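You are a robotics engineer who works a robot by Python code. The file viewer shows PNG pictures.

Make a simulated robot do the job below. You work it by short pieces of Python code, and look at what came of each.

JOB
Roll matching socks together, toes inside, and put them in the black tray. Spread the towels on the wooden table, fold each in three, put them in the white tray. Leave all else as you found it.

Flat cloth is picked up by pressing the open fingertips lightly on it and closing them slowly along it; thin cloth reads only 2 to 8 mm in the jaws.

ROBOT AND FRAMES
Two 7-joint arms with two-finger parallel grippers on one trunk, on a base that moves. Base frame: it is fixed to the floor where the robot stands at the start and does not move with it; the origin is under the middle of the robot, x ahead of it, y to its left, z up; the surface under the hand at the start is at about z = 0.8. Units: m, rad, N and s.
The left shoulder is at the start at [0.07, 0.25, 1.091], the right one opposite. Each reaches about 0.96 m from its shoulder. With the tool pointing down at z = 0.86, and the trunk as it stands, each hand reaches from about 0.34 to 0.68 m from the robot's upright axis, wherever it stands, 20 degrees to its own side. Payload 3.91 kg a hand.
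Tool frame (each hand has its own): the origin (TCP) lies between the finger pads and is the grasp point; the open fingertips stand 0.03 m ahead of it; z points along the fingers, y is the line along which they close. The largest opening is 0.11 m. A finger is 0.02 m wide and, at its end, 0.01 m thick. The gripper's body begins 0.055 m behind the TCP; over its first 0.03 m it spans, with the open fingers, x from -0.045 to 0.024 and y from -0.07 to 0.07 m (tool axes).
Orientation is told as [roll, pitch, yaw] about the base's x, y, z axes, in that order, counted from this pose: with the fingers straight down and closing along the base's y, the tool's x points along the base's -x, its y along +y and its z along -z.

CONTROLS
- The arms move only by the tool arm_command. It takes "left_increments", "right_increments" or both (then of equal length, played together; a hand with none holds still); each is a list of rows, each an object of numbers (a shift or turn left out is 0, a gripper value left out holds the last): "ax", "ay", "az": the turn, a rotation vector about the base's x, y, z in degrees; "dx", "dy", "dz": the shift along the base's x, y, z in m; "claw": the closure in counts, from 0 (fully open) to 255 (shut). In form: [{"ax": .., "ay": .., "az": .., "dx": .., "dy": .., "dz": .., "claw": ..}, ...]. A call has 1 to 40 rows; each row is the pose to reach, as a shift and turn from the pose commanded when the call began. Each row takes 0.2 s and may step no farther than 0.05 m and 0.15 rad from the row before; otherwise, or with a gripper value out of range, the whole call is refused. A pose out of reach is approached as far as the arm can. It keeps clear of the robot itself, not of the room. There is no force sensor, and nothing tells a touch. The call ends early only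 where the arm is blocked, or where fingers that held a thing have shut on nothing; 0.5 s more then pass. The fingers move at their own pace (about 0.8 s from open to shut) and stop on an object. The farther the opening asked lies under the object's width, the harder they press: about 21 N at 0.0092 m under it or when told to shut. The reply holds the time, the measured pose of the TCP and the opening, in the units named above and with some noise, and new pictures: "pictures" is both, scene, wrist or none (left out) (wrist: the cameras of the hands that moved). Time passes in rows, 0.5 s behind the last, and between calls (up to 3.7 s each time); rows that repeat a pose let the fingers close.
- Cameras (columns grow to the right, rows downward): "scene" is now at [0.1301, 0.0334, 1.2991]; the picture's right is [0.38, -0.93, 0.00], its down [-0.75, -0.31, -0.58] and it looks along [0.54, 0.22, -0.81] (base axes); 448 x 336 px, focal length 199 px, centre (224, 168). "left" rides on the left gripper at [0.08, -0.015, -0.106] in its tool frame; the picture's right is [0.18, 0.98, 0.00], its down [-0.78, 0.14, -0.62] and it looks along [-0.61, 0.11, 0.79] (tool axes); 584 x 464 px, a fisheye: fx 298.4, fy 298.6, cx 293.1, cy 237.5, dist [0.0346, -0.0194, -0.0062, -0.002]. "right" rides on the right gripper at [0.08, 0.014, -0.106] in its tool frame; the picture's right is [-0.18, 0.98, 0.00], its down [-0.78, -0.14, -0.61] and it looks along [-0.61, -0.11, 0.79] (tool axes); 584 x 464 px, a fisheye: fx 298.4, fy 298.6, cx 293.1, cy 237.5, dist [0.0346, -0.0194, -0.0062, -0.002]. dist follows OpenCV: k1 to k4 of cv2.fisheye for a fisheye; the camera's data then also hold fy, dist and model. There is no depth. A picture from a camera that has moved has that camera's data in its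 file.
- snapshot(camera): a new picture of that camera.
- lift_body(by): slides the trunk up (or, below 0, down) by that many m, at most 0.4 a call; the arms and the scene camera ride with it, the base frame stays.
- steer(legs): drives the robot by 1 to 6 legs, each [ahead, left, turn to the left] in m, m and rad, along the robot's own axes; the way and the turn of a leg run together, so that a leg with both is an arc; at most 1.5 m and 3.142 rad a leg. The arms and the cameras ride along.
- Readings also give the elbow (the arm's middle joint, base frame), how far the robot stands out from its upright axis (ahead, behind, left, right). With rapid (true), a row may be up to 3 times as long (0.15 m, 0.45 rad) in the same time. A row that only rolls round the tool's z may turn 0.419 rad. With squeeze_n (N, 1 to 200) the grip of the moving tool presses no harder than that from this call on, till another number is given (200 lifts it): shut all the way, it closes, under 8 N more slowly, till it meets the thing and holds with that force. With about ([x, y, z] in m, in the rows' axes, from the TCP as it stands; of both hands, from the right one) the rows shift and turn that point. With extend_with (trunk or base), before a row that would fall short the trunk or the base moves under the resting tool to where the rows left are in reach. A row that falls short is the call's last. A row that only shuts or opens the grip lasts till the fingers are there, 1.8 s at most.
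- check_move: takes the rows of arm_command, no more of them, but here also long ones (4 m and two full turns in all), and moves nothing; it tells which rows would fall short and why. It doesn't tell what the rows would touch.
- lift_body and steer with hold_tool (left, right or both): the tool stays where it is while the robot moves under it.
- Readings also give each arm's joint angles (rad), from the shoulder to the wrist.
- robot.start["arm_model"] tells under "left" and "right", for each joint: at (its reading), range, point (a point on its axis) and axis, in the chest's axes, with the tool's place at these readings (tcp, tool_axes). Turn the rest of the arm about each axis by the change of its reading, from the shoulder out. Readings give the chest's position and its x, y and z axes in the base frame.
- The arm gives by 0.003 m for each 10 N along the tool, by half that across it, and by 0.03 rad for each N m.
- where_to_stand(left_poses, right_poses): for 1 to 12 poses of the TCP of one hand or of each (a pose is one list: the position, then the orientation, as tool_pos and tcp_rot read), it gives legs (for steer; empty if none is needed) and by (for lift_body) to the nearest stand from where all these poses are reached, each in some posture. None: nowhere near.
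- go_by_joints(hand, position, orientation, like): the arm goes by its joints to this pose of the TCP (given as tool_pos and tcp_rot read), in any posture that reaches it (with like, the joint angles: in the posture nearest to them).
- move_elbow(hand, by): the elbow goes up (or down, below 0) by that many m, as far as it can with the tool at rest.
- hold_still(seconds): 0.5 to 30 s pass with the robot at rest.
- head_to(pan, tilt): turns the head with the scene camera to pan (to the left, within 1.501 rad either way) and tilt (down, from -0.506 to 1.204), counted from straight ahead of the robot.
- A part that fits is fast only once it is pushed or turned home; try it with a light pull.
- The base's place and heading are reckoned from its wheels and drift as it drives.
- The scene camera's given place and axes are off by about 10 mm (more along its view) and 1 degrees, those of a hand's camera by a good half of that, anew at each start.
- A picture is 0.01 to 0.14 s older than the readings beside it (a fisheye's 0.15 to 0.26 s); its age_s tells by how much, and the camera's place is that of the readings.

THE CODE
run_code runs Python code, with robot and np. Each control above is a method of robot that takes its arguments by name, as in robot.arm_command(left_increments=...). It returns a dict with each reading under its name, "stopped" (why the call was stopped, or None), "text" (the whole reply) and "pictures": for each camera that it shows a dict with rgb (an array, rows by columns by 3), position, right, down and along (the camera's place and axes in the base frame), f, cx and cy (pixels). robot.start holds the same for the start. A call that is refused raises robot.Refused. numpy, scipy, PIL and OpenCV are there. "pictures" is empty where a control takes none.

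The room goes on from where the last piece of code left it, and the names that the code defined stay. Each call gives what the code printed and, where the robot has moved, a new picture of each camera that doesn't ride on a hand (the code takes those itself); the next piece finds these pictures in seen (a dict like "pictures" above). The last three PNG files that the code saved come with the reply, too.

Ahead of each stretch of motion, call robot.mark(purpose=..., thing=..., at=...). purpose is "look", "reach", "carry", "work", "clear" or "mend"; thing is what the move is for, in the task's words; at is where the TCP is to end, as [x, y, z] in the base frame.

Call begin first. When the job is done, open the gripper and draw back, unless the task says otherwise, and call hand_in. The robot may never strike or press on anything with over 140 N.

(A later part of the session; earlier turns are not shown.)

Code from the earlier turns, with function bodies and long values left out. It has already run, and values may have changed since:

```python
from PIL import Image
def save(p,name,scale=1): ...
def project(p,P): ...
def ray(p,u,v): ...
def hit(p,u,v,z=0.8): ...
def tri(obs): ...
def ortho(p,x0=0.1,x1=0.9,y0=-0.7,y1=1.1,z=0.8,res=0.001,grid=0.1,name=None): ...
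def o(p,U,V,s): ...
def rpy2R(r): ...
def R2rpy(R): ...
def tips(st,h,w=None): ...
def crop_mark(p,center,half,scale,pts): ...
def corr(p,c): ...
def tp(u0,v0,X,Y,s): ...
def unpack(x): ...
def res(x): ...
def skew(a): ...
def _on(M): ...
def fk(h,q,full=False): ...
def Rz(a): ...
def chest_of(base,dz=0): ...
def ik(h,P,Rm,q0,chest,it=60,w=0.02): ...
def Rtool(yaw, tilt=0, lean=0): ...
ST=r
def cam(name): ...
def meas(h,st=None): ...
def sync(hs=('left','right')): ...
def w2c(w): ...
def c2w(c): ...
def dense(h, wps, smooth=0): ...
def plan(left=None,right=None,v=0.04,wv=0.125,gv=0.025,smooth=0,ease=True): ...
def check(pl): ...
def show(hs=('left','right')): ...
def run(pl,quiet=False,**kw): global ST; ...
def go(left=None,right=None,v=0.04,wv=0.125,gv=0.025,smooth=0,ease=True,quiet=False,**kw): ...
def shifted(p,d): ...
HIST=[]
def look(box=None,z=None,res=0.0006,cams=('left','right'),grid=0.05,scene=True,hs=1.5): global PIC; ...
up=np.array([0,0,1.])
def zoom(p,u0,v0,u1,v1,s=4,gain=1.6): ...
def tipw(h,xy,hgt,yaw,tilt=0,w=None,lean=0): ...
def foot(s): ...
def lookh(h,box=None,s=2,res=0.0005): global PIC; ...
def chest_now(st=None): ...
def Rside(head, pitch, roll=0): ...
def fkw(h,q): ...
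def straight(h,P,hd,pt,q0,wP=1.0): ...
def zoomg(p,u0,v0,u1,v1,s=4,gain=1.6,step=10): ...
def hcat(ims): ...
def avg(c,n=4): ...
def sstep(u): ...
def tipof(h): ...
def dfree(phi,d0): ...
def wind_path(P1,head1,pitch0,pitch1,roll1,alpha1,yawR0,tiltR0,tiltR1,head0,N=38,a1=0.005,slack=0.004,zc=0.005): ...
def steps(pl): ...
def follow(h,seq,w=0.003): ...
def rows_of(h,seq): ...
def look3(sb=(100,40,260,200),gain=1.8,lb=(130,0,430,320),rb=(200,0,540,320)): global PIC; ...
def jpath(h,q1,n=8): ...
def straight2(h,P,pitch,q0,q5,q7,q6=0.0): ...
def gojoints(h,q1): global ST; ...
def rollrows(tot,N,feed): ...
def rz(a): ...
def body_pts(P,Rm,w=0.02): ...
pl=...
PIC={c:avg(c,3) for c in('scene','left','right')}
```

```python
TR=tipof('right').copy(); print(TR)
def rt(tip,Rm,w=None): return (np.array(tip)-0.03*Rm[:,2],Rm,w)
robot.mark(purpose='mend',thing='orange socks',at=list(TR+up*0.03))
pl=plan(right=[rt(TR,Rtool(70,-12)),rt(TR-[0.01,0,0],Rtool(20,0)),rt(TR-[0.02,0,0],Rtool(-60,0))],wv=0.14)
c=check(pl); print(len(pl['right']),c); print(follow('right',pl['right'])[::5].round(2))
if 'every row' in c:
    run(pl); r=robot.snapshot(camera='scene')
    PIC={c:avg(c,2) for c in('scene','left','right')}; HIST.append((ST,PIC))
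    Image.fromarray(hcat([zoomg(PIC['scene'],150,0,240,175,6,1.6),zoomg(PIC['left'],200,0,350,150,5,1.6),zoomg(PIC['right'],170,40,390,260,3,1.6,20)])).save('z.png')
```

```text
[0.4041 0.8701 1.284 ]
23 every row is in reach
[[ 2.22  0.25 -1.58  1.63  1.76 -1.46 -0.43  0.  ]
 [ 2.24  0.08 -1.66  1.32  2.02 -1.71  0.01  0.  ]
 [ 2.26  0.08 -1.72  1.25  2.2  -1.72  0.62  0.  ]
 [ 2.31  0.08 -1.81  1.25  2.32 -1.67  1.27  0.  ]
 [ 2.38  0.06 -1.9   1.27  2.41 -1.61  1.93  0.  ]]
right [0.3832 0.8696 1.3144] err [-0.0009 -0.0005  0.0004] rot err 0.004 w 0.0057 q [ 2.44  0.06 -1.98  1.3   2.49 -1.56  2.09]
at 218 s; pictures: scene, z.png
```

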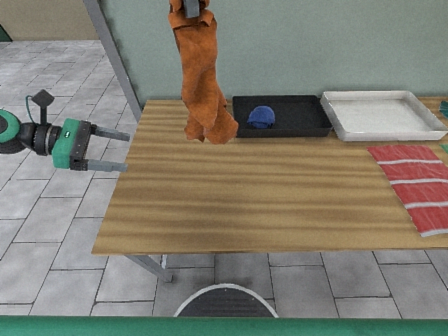

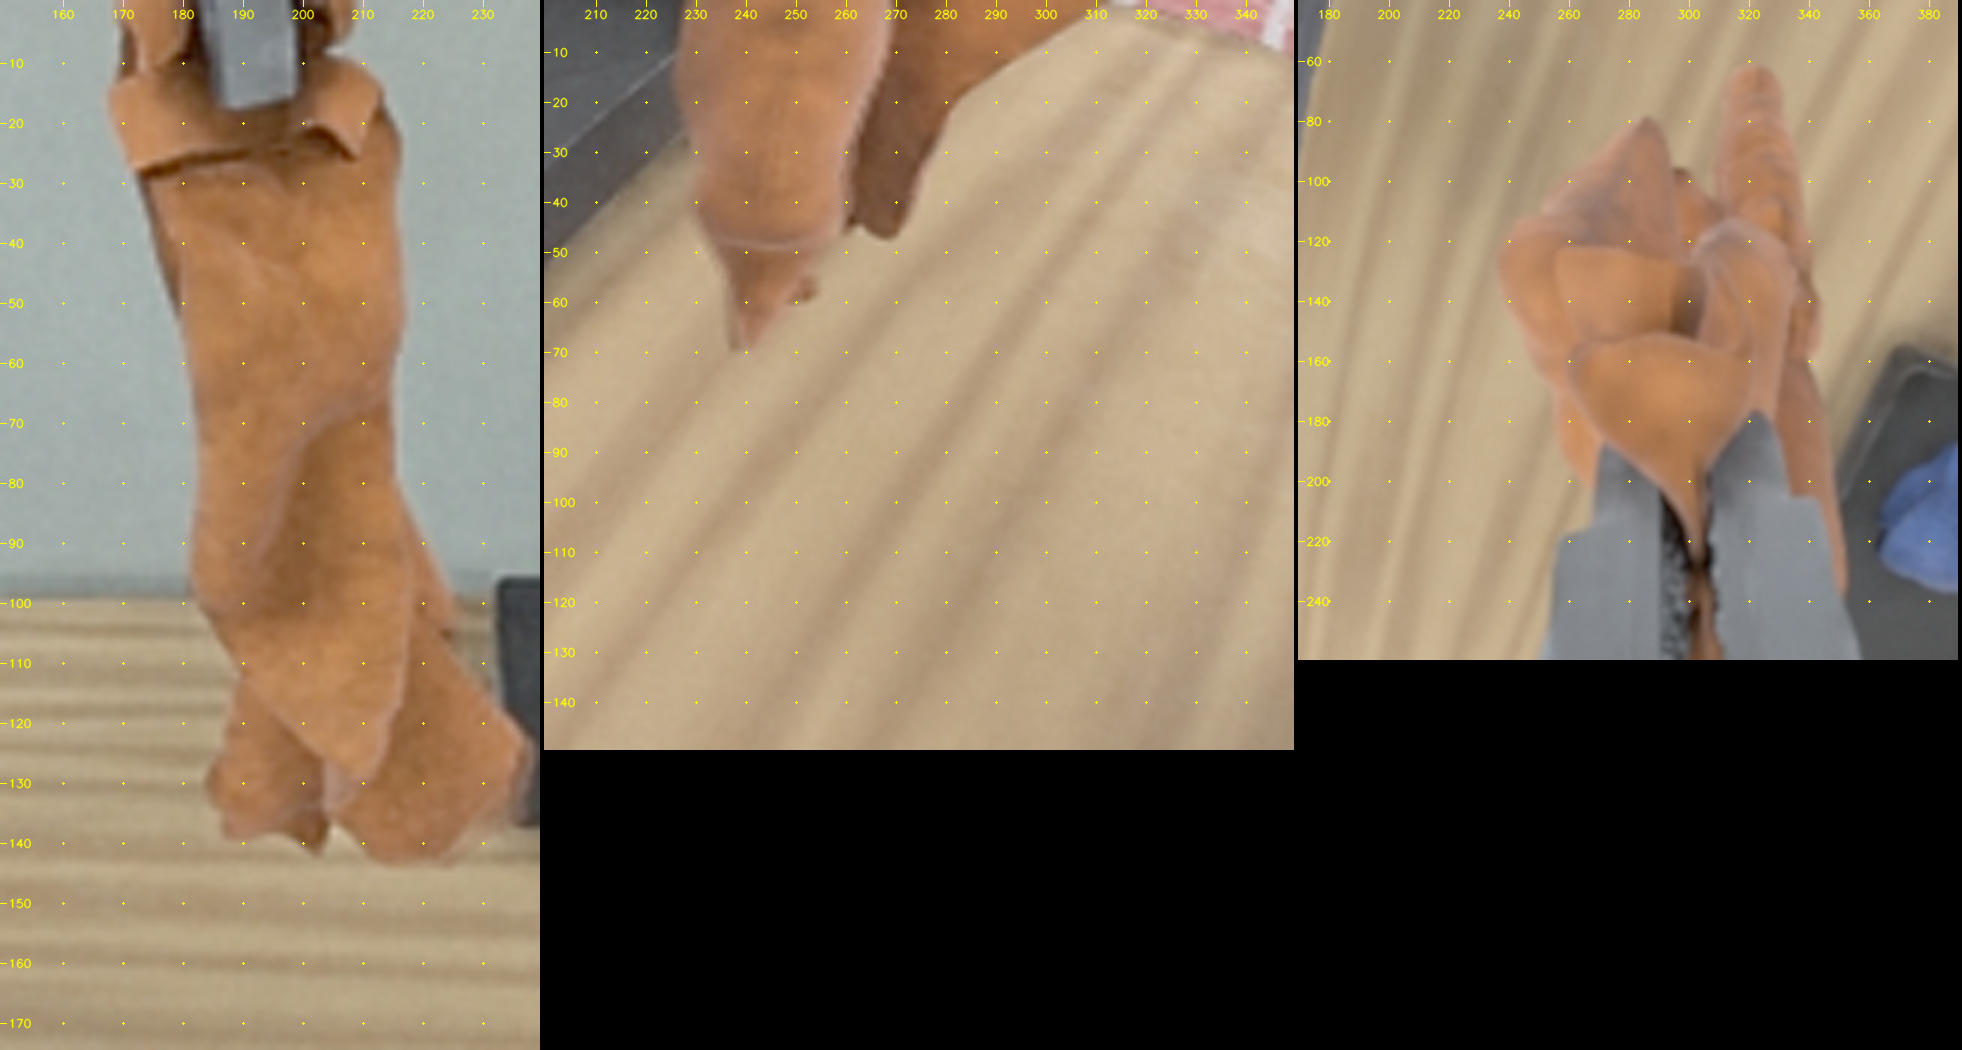

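```python
PIC={c:avg(c,2) for c in('scene','left','right')}; HIST.append((ST,PIC))
for a,b in[((239,69),(187,139)),((253,58),(202,142)),((243,48),(184,130)),((268,47),(216,143))]:
    X,e=tri([(PIC['left'],*a),(PIC['scene'],*b)]); print(X,np.round(e,4),project(PIC['right'],X))
Image.fromarray(hcat([zoomg(PIC['scene'],150,0,240,175,6,1.6),zoomg(PIC['left'],200,0,350,150,5,1.6),zoomg(PIC['right'],170,40,390,260,3,1.6,20)])).save('z.png')
```

```text
[0.4116 0.9235 0.9886] [0.0041 0.0041] [327.9767  63.284 ]
[0.4143 0.8816 0.975 ] [0.0049 0.0049] [317.8606  89.7635]
[0.4098 0.9278 1.0184] [0.0005 0.0005] [330.5942  61.6349]
[0.414  0.8409 0.9691] [0.0032 0.0032] [307.3794 113.857 ]
at 218 s; pictures: z.png
```

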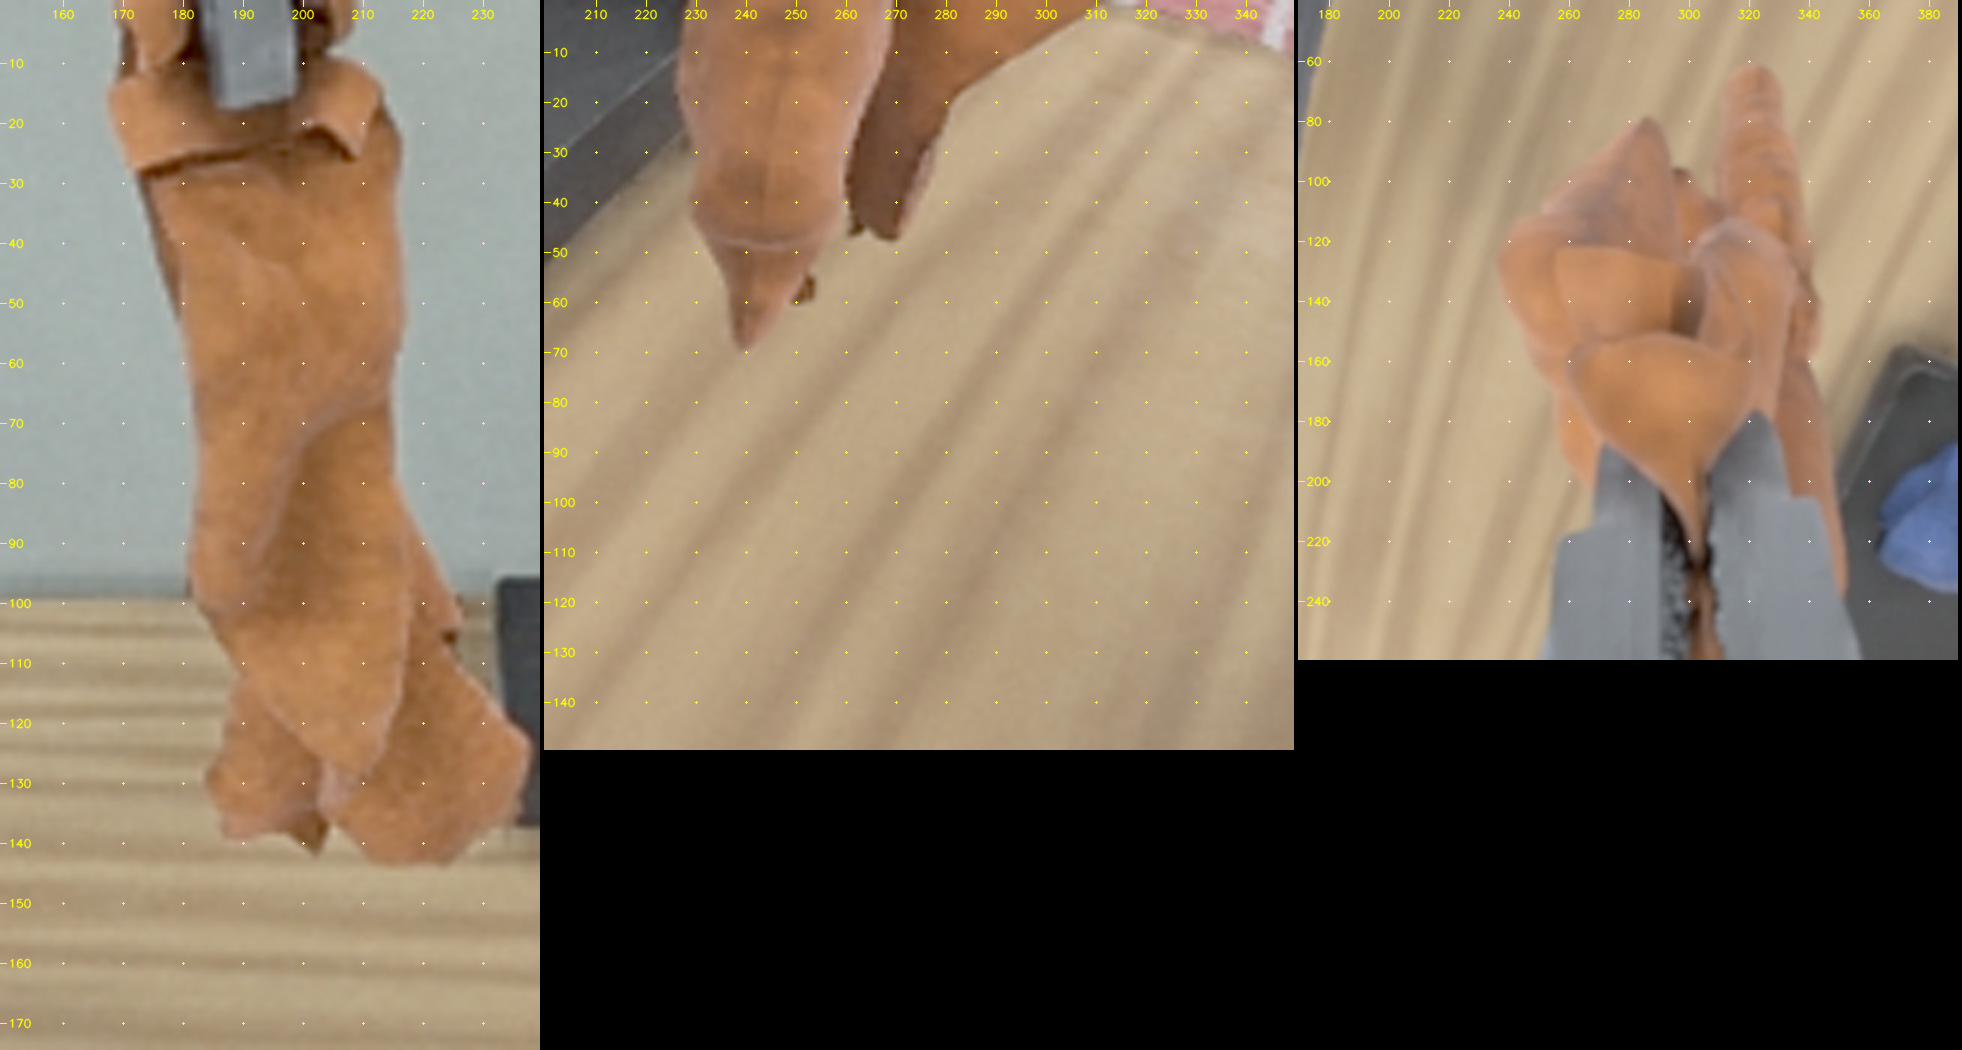

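```python
Rt=Rside(-80,28); ax_=Rt[:,2]; Ta=np.array([0.412,0.929,1.014])
robot.mark(purpose='mend',thing='toe of the orange sock',at=list(Ta))
pl=plan(left=[(Ta-ax_*0.07,Rt,0.055),(Ta,Rt,0.05)],v=0.03,smooth=10); c=check(pl); print(c)
assert 'every row' in c
run(pl)
look3((130,40,260,180),lb=(150,0,450,320)); Image.open('z.png').save('z1.png')
pl=plan(left=[(None,None,0.0)],gv=0.02,ease=False); pl['left']+=[pl['left'][-1]]
run(pl,squeeze_n=12)
look3((130,40,260,180),lb=(150,0,450,320))
```

```text
every row is in reach
left [0.4122 0.9285 1.0141] err [ 0.0002 -0.0005  0.0001] rot err 0.003 w 0.0506 q [ 1.22  0.98 -1.35  1.94  2.06 -0.65  2.33]
left [0.4123 0.9293 1.0141] err [0.0003 0.0003 0.0001] rot err 0.005 w 0.0025 q [ 1.22  0.98 -1.35  1.94  2.06 -0.66  2.32]
at 223 s; pictures: scene, z1.png, z.png
```

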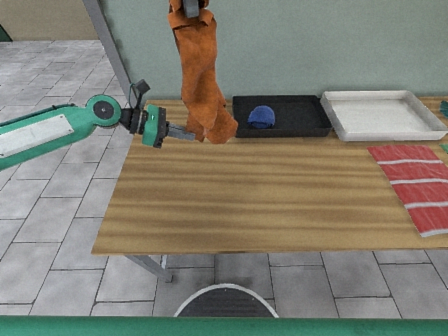

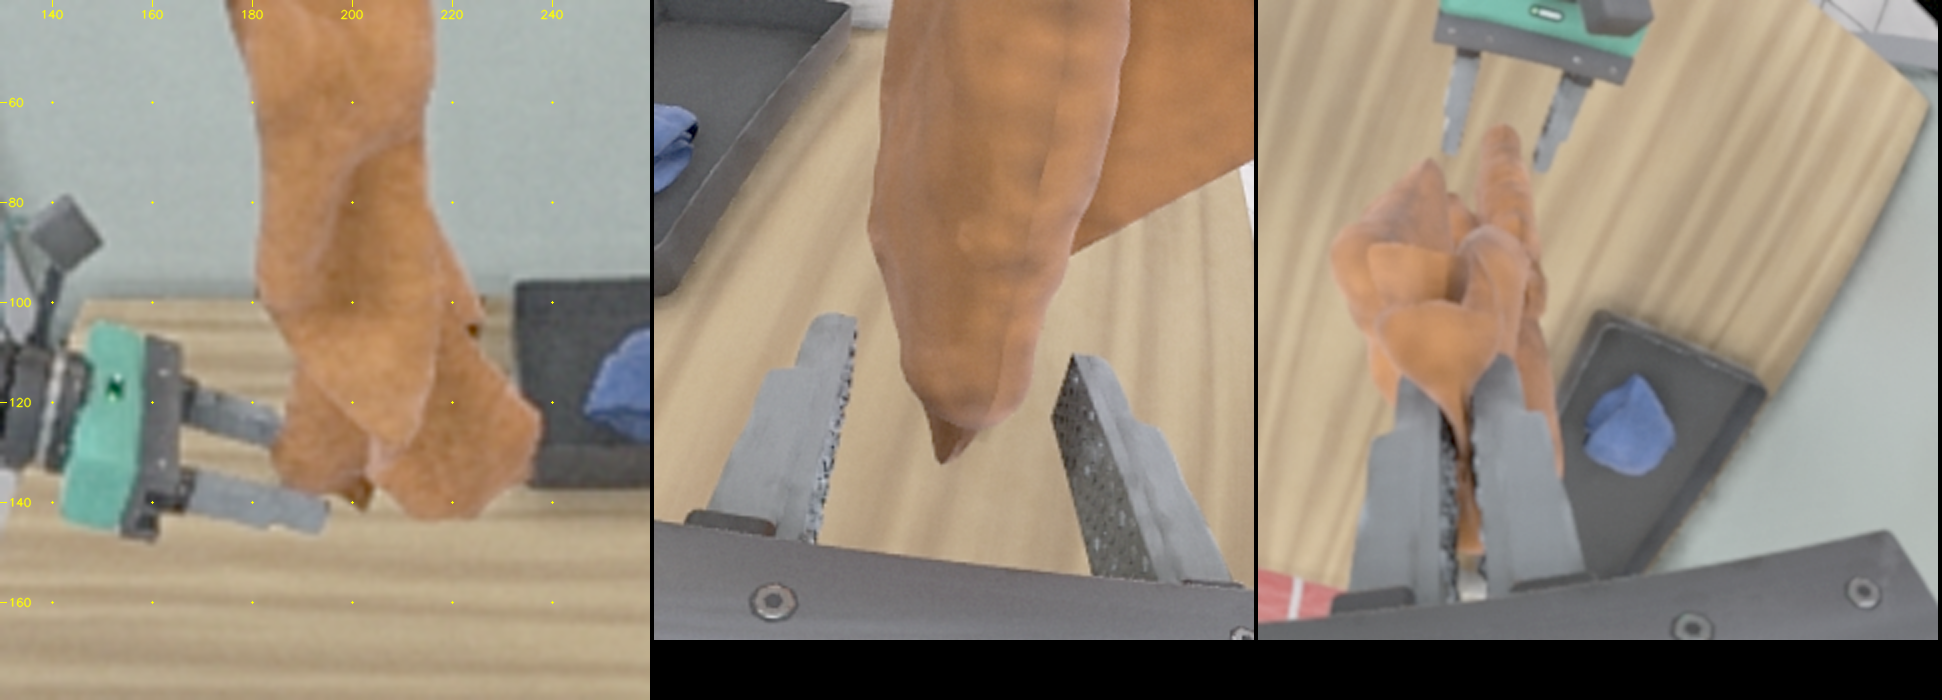

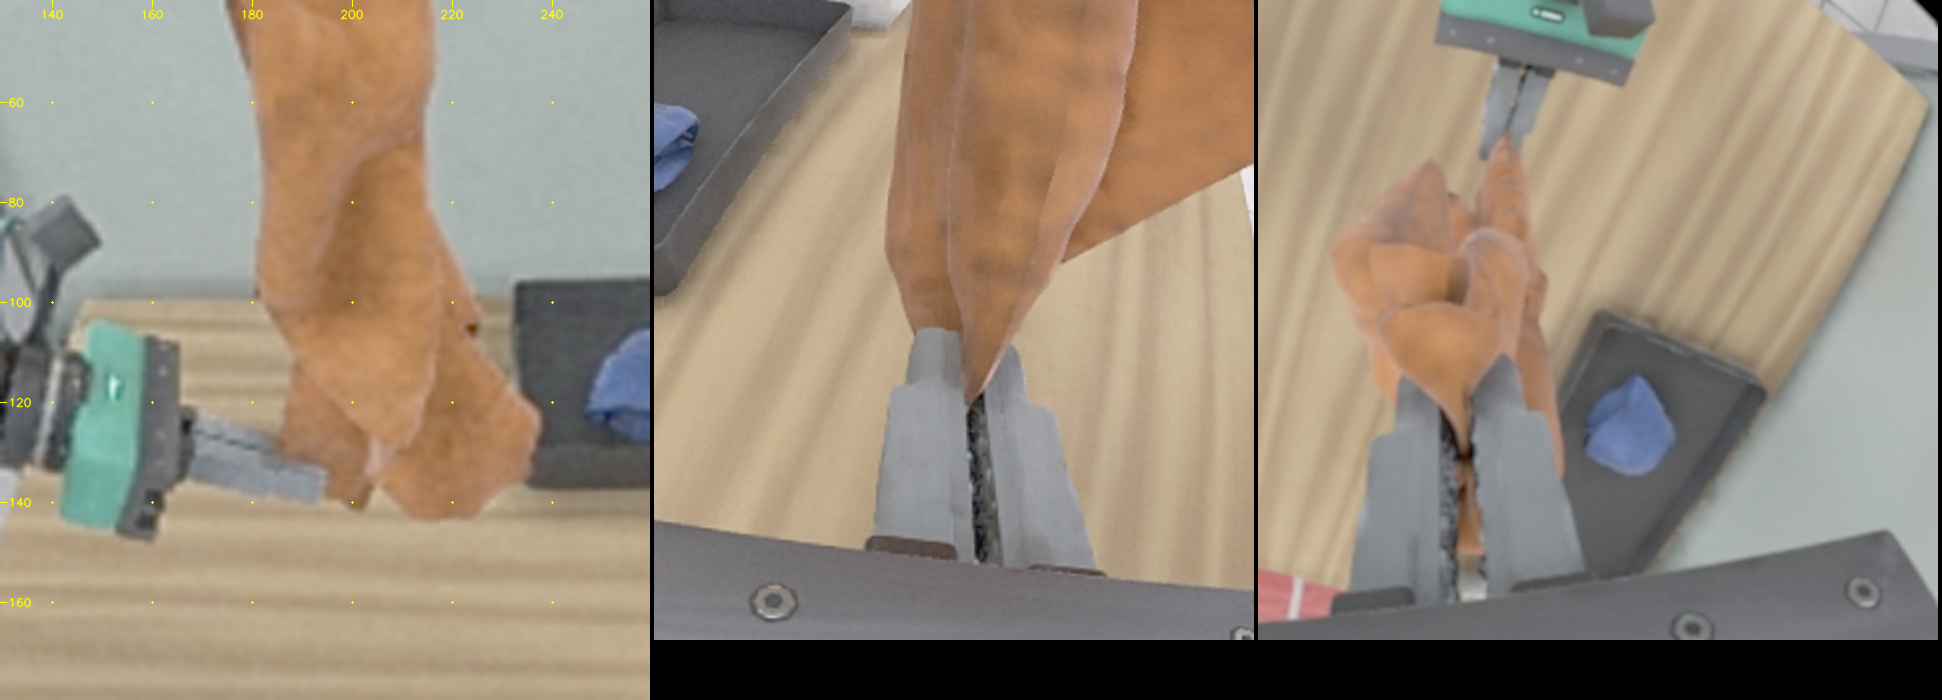

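```python
robot.mark(purpose='mend',thing='orange socks',at=list(Ta+[-0.04,0.045,0.008]))
pl=plan(right=[rt(TR-[0.01,0,0.003],Rtool(20,0)),rt(TR-[0,0,0.003],Rtool(70,-12)),rt(TR,Rtool(108,-28))],
        left=[(Ta+[-0.01,0.02,0.004],None,None),(Ta+[-0.03,0.04,0.008],None,None),(Ta+[-0.042,0.048,0.008],None,None)],wv=0.14)
c=check(pl); print(c); assert 'every row' in c
run(pl); robot.snapshot(camera='scene')
look3((130,0,260,180),lb=(150,0,450,320))
```

```text
every row is in reach
left [0.3694 0.9771 1.022 ] err [-0.0006  0.0001  0.    ] rot err 0.008 w 0.0025 q [ 1.16  1.15 -1.3   2.05  2.14 -0.68  2.24]
right [0.39   0.8652 1.3118] err [-0.0007 -0.0006  0.0013] rot err 0.004 w 0.0055 q [ 2.2   0.26 -1.55  1.64  1.76 -1.48 -0.46]
at 231 s; pictures: scene, z.png
```

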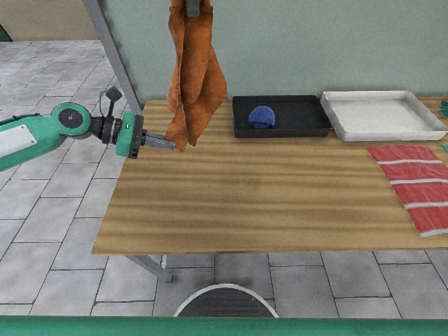

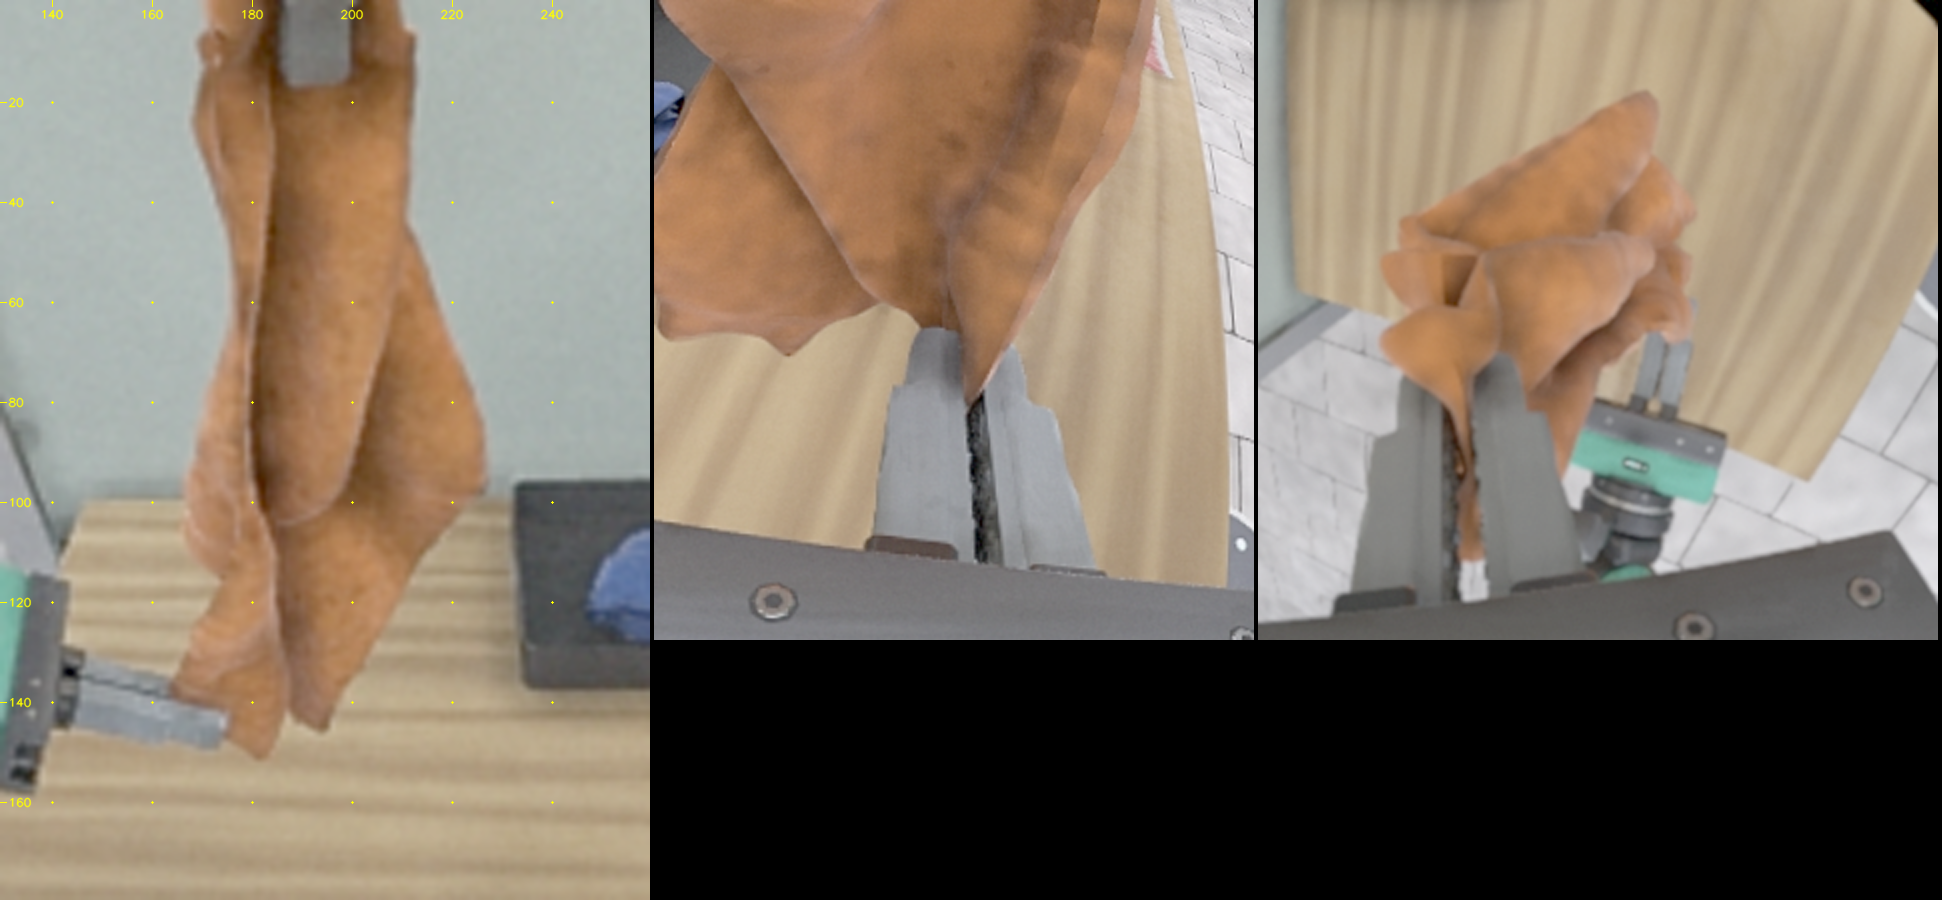

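```python
Pn=np.array([0.265,0.985,1.05])
robot.mark(purpose='mend',thing='orange socks',at=list(Pn))
pl=plan(left=[(Pn,Rside(-88,28),None)],v=0.025); c=check(pl); print(c); assert 'every row' in c
run(pl); robot.snapshot(camera='scene')
look3((100,0,250,200),lb=(50,0,450,320))
```

```text
every row is in reach
left [0.2654 0.9849 1.0505] err [ 0.0004 -0.0001  0.0005] rot err 0.009 w 0.0025 q [ 1.15  1.33 -1.26  2.29  2.25 -0.74  2.17]
at 234 s; pictures: scene
```

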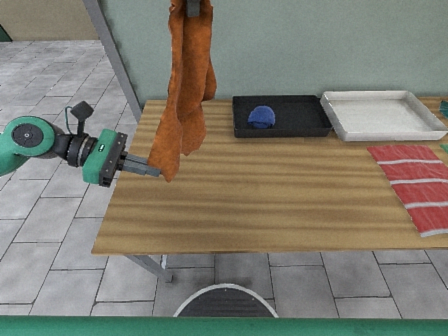

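```python
look3((110,0,250,200),lb=(90,0,430,320),rb=(220,0,540,320),gain=1.4)
```

```text
at 234 s; pictures: z.png
```

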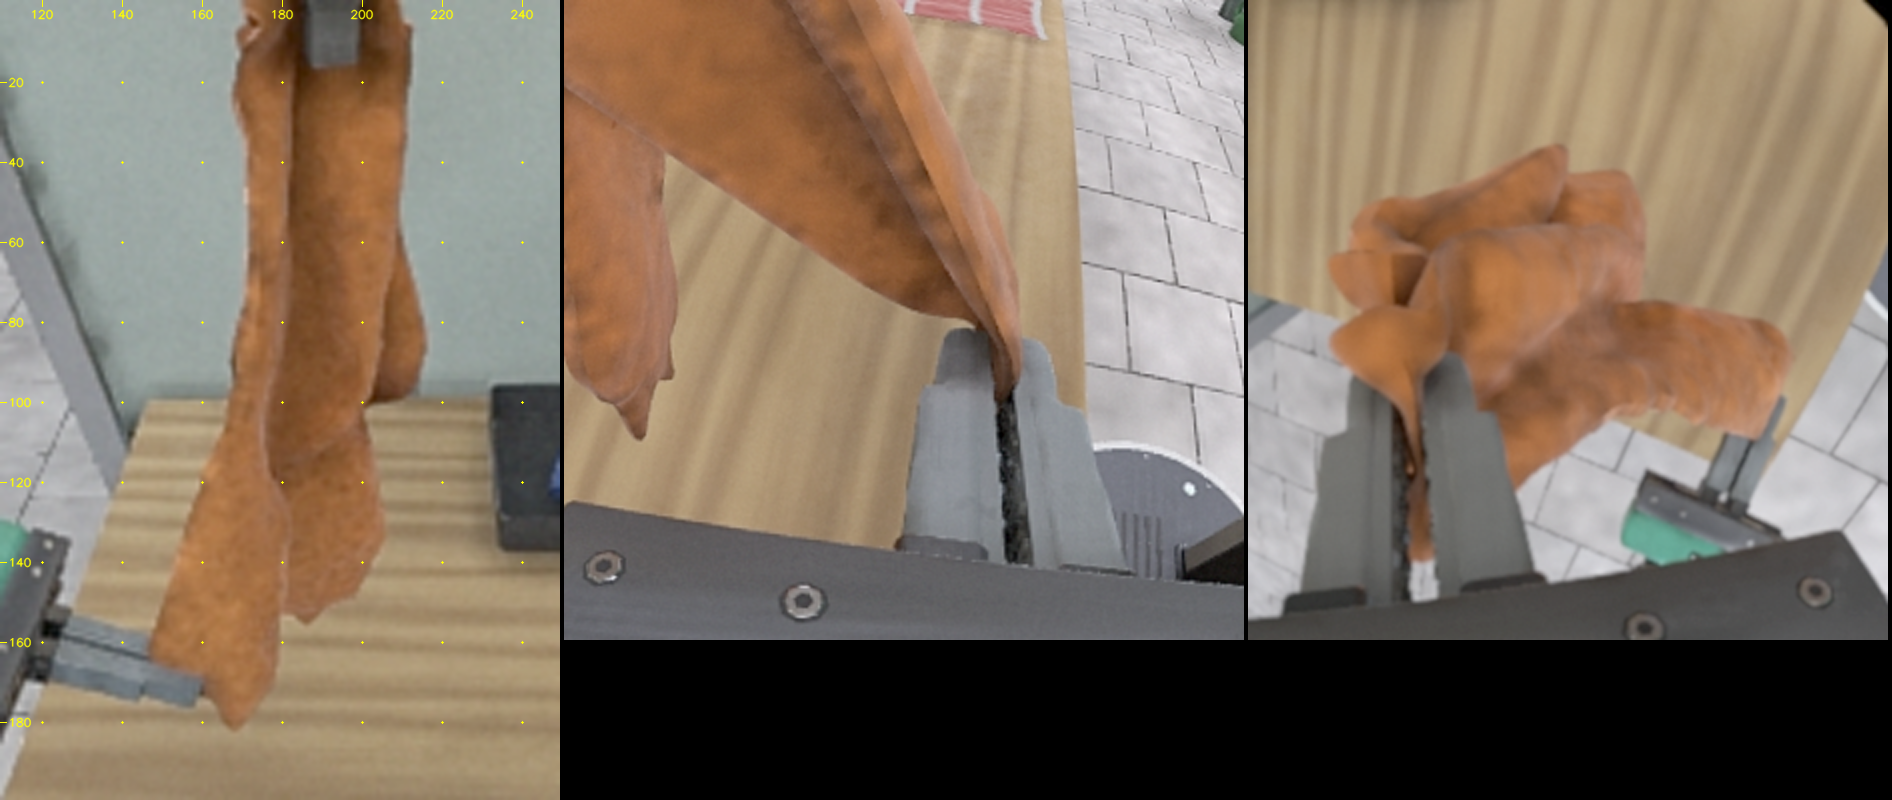

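```python
robot.mark(purpose='mend',thing='orange socks',at=[0.35,1.08,1.10])
pl=plan(left=[rt((0.30,1.03,1.075),Rside(-86,38)),rt((0.36,1.06,1.08),Rside(-82,46))],v=0.025,smooth=15); c=check(pl); print(c); assert 'every row' in c
run(pl); robot.snapshot(camera='scene')
look3((80,0,240,180),lb=(120,0,460,320),rb=(220,0,540,320),gain=1.4)
```

```text
every row is in reach
left [0.3575 1.0813 1.102 ] err [0.0004 0.0007 0.0004] rot err 0.007 w 0.0025 q [ 1.4   1.28 -1.22  2.01  2.12 -1.18  2.37]
at 238 s; pictures: scene, z.png
```

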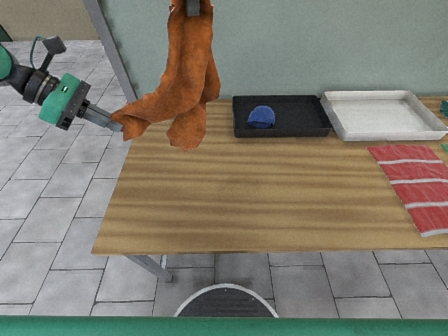

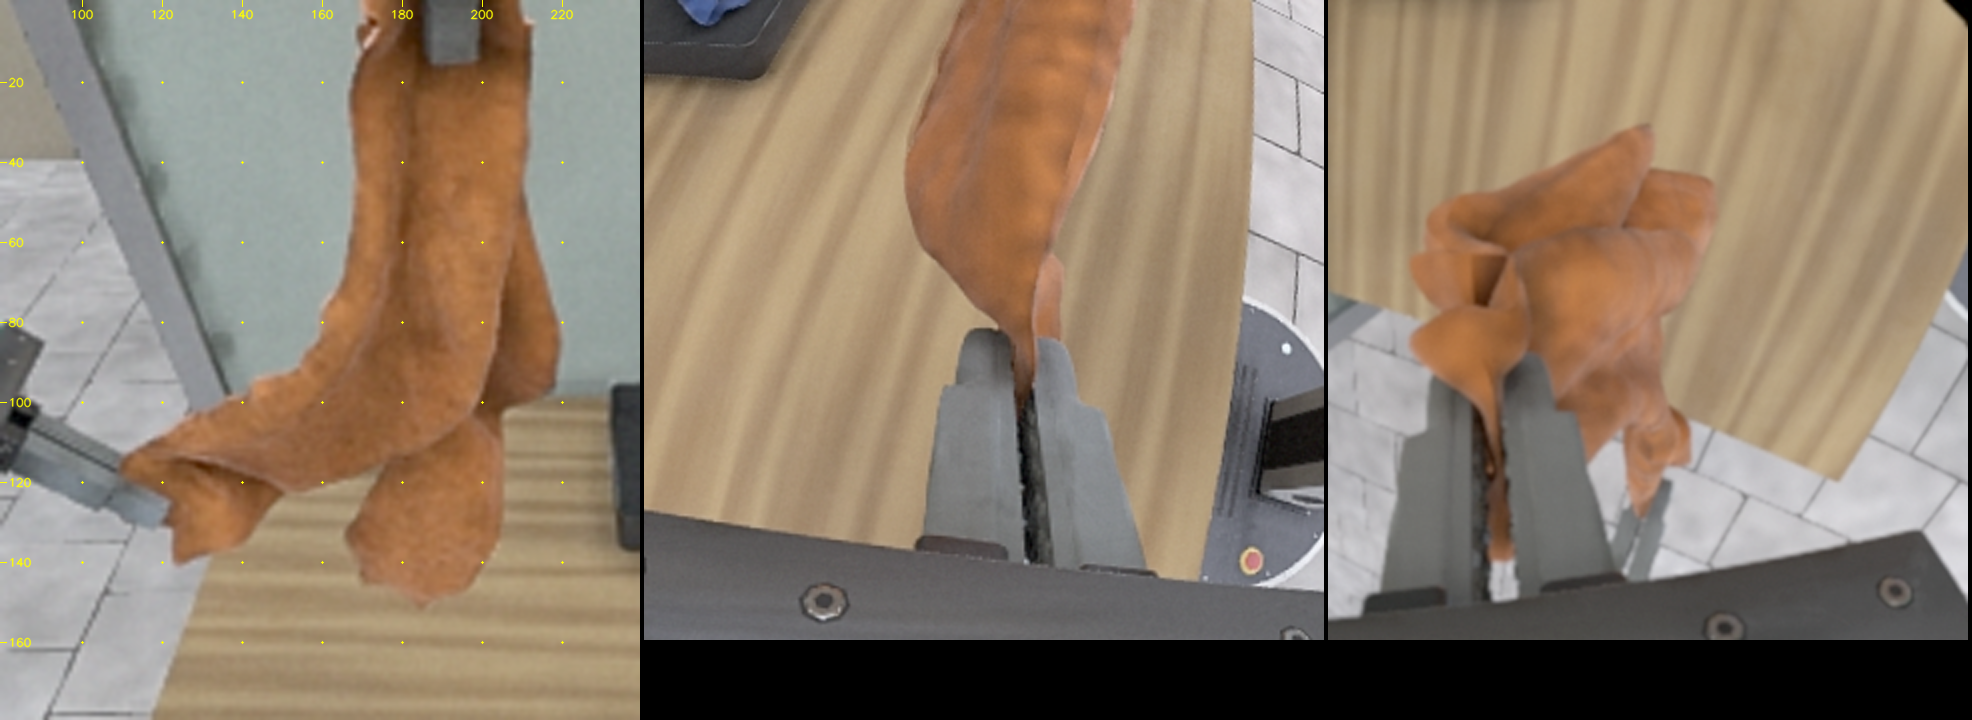

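```python
for i,(st,P_) in enumerate(HIST): 
    if i>len(HIST)-12: print(i,st['time'],st['left_tool_pos'],list(P_))
Hh=[P_ for st,P_ in HIST if abs(st['left_tool_pos'][1]-1.077)<0.002 and abs(st['right_tool_pos'][1]-0.8644)<0.002][-1]
for a,b in[((240,119),(171,147)),((253,108),(187,151)),((240,96),(167,136))]:
    print(tri([(Hh['left'],*a),(Hh['scene'],*b)]))
H2=HIST[-2][1]
print(tri([(H2['left'],128,219),(H2['scene'],170,146)]),tri([(H2['left'],143,188),(H2['scene'],186,154)]))
```

```text
38 202.1 [0.3179, 1.0783, 1.0467] ['scene', 'right']
39 206.9 [0.3178, 1.077, 1.0474] ['scene', 'left', 'right']
40 206.9 [0.3178, 1.077, 1.0474] ['scene', 'left', 'right']
41 215.8 [0.3181, 1.0774, 1.0472] ['scene', 'left', 'right']
42 215.8 [0.3181, 1.0774, 1.0472] ['scene', 'left', 'right']
43 220.0 [0.4122, 0.9285, 1.0141] ['scene', 'left', 'right']
44 222.7 [0.4123, 0.9293, 1.0141] ['scene', 'left', 'right']
45 227.9 [0.3694, 0.9771, 1.022] ['scene', 'left', 'right']
46 232.3 [0.2654, 0.9849, 1.0505] ['scene', 'left', 'right']
47 232.3 [0.2654, 0.9849, 1.0505] ['scene', 'left', 'right']
48 235.8 [0.3575, 1.0813, 1.102] ['scene', 'left', 'right']
(array([0.3904, 0.9688, 0.9748]), [0.002386300975228879, 0.0023863009752287624])
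(array([0.3951, 0.927 , 0.9519]), [0.001768830324313731, 0.0017688303243138478])
(array([0.3921, 0.9741, 1.0091]), [0.003081834220435967, 0.0030818342204359294])
(array([0.3733, 0.968 , 0.9878]), [0.004631102486808933, 0.004631102486808741]) (array([0.382 , 0.9279, 0.9534]), [0.0016078890330023987, 0.0016078890330024436])
at 238 s; pictures: none, as the robot has not moved
```

```python
Rt=Rside(-80,28); ax_=Rt[:,2]; Tb=np.array([0.366,0.975,1.010])
robot.mark(purpose='mend',thing='toes of the orange socks',at=list(Tb))
pl=plan(left=[((0.360,1.03,1.045),Rside(-81,37),None),(Tb,Rt,None)],v=0.022,smooth=15)
run(pl)
go(left=[(Tb,None,0.018),(Tb-ax_*0.04,None,0.025),(Tb-ax_*0.045+[0.01,0,0],None,0.09)],v=0.02,gv=0.03,ease=False)
robot.snapshot(camera='scene')
PIC={c:avg(c,2) for c in('scene','left','right')}; HIST.append((ST,PIC))
Image.fromarray(hcat([zoomg(PIC['scene'],110,0,230,170,5,1.4),zoomg(PIC['left'],160,20,440,280,3,1.4,20),zoomg(PIC['right'],340,40,500,260,3,1.4,20)])).save('z.png')
```

```text
left [0.3656 0.975  1.0105] err [-0.0004  0.      0.0005] rot err 0.002 w 0.0025 q [ 1.11  1.14 -1.27  2.06  2.11 -0.68  2.25]
left [0.3695 1.0136 1.0312] err [ 0.0004 -0.0005  0.0001] rot err 0.007 w 0.0899 q [ 1.12  1.22 -1.23  2.03  2.23 -0.76  2.15]
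at 244 s; pictures: scene, z.png
```

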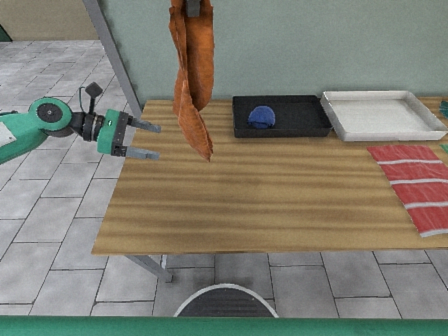

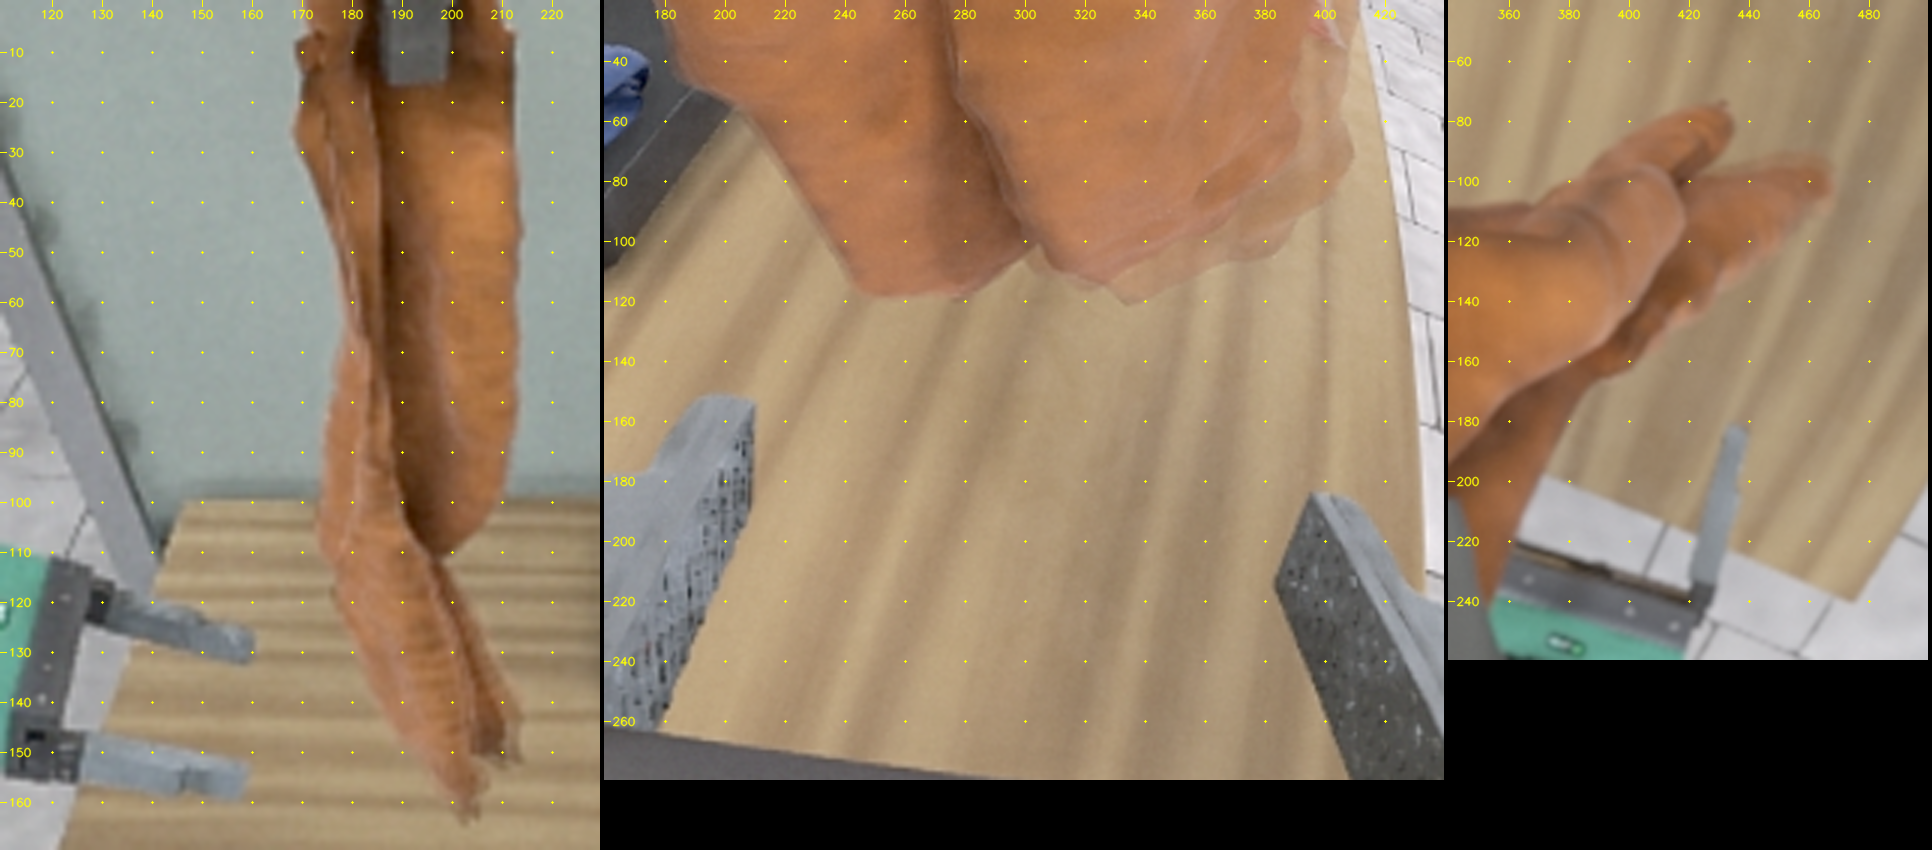

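```python
PIC={c:avg(c,2) for c in('scene','left','right')}; HIST.append((ST,PIC))
Image.fromarray(hcat([zoomg(PIC['scene'],110,0,230,170,5,1.4),zoomg(PIC['left'],160,0,440,200,3,1.4,20),zoomg(PIC['right'],340,40,500,260,3,1.4,20)])).save('z.png')
```

```text
at 244 s; pictures: z.png
```

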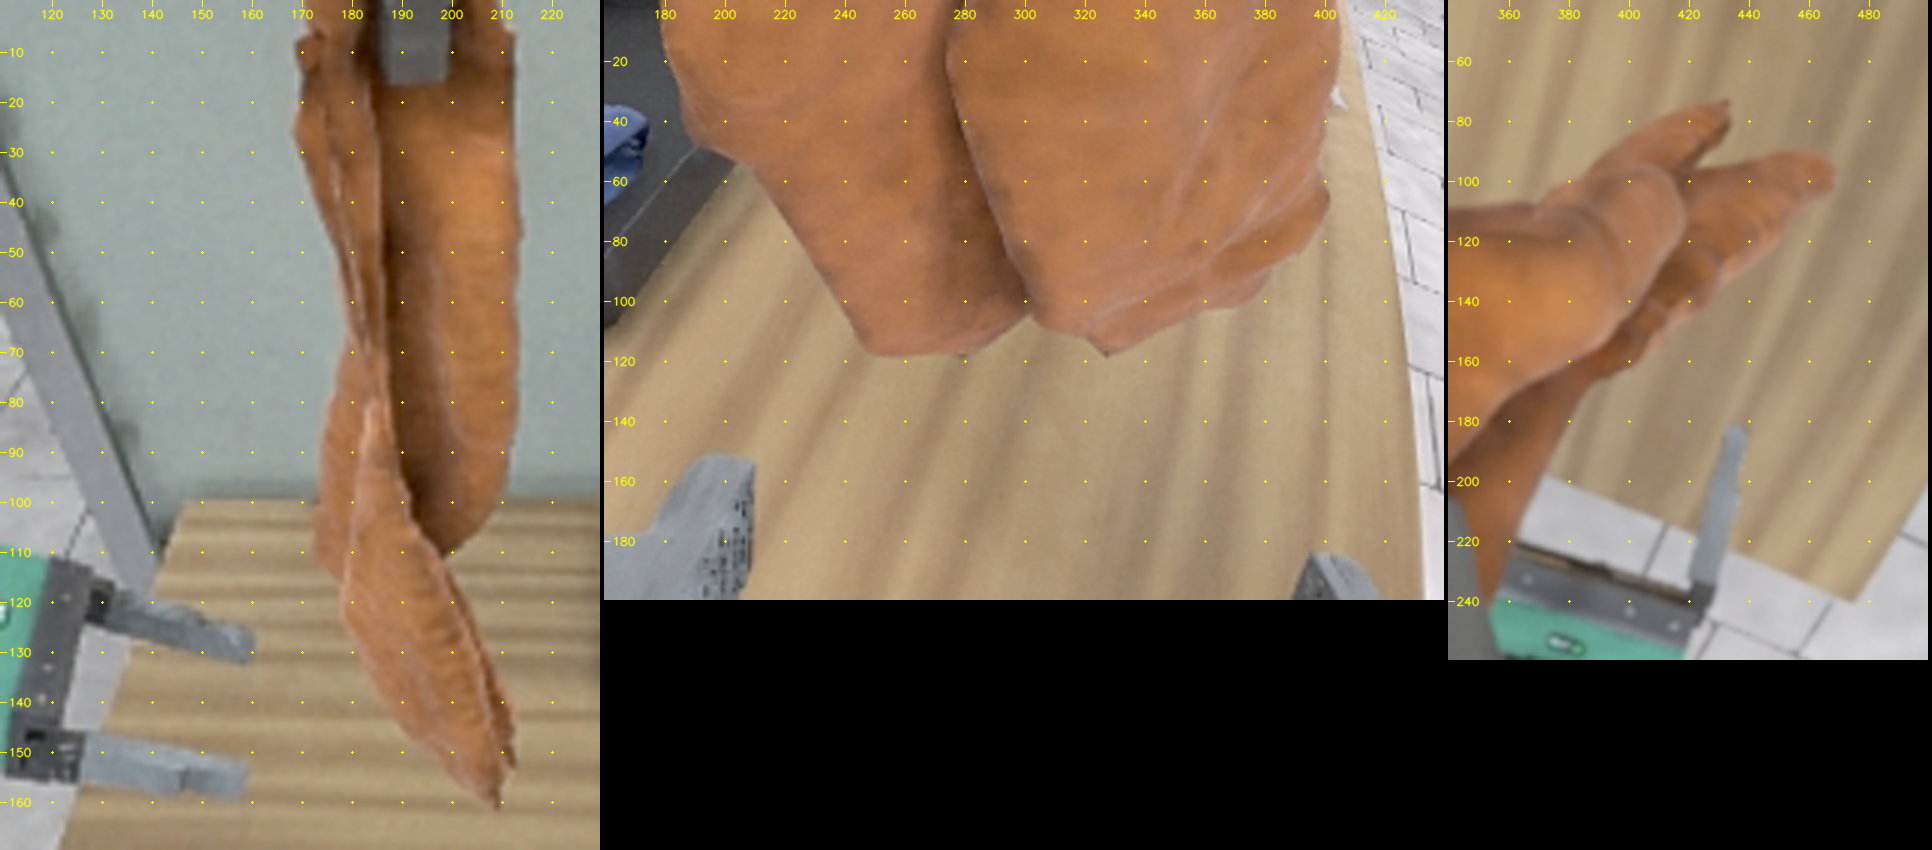

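```python
for n_,obs in[('A inner horn',[('left',378,97),('scene',209,161)]),('A inner horn',[('left',401,66),('scene',209,161)]),('A inner horn R',[('left',401,66),('right',467,98)]),
  ('A outer horn',[('left',328,117),('scene',203,156)]),('B horn',[('left',280,118),('scene',212,153)]),('B outer sh',[('left',247,117),('scene',190,143)]),('A outer sh',[('left',305,108),('scene',192,145)]),('B heel',[('left',190,45),('scene',174,110)])]:
    X,e=tri([(PIC[c],u,v) for c,u,v in obs]); print(n_,X,np.round(e,4),[project(PIC[c],X).round(0) for c in('scene','right')])
```

```text
A inner horn [0.33   0.8546 0.9872] [0.0025 0.0025] [array([209., 160.]), array([457.,  92.])]
A inner horn [0.3166 0.8487 1.015 ] [0.0103 0.0103] [array([211., 157.]), array([469.,  97.])]
A inner horn R [0.3224 0.8489 1.0232] [0.0027 0.0027] [array([211., 153.]), array([465.,  97.])]
A outer horn [0.3657 0.8754 0.9649] [0.0021 0.0021] [array([203., 155.]), array([428.,  93.])]
B horn [0.4096 0.8543 0.9278] [0.0017 0.0017] [array([212., 153.]), array([405.,  66.])]
B outer sh [0.4202 0.9154 0.9706] [0.0092 0.0092] [array([191., 140.]), array([383., 107.])]
A outer sh [0.3843 0.9048 0.9911] [0.0029 0.0029] [array([192., 144.]), array([407., 112.])]
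B heel [0.4463 0.9528 1.058 ] [0.0003 0.0003] [array([174., 110.]), array([342., 145.])]
at 244 s; pictures: none, as the robot has not moved
```

```python
Rt2=Rside(-62,28); ax2=Rt2[:,2]; Tt=np.array([0.400,0.875,0.988])
robot.mark(purpose='reach',thing='toes of the orange socks',at=list(Tt-0.03*ax2))
pl=plan(right=[rt(TR,Rtool(25,-15))],left=[rt(Tt-ax2*0.125,Rt2,0.085)],wv=0.12)
c=check(pl); print(c); assert 'every row' in c
run(pl); robot.snapshot(camera='scene'); robot.snapshot(camera='scene')
def look4():
    global PIC
    PIC={c:avg(c,2) for c in('scene','left','right')}; HIST.append((ST,PIC))
    Image.fromarray(hcat([zoomg(PIC['scene'],120,0,230,170,5,1.4),zoomg(PIC['left'],160,0,440,280,3,1.4,20),zoomg(PIC['right'],260,40,440,260,3,1.4,20)])).save('z.png')
look4()
```

```text
every row is in reach
left [0.3357 0.9962 1.0612] err [-0.      0.0004  0.0004] rot err 0.009 w 0.0838 q [ 1.25  1.32 -1.34  2.31  1.65 -0.49  2.93]
right [0.3998 0.8766 1.3129] err [-0.001  -0.0006 -0.0001] rot err 0.008 w 0.0053 q [ 2.28 -0.01 -1.75  1.2   2.1  -1.84  0.71]
at 248 s; pictures: scene, z.png
```

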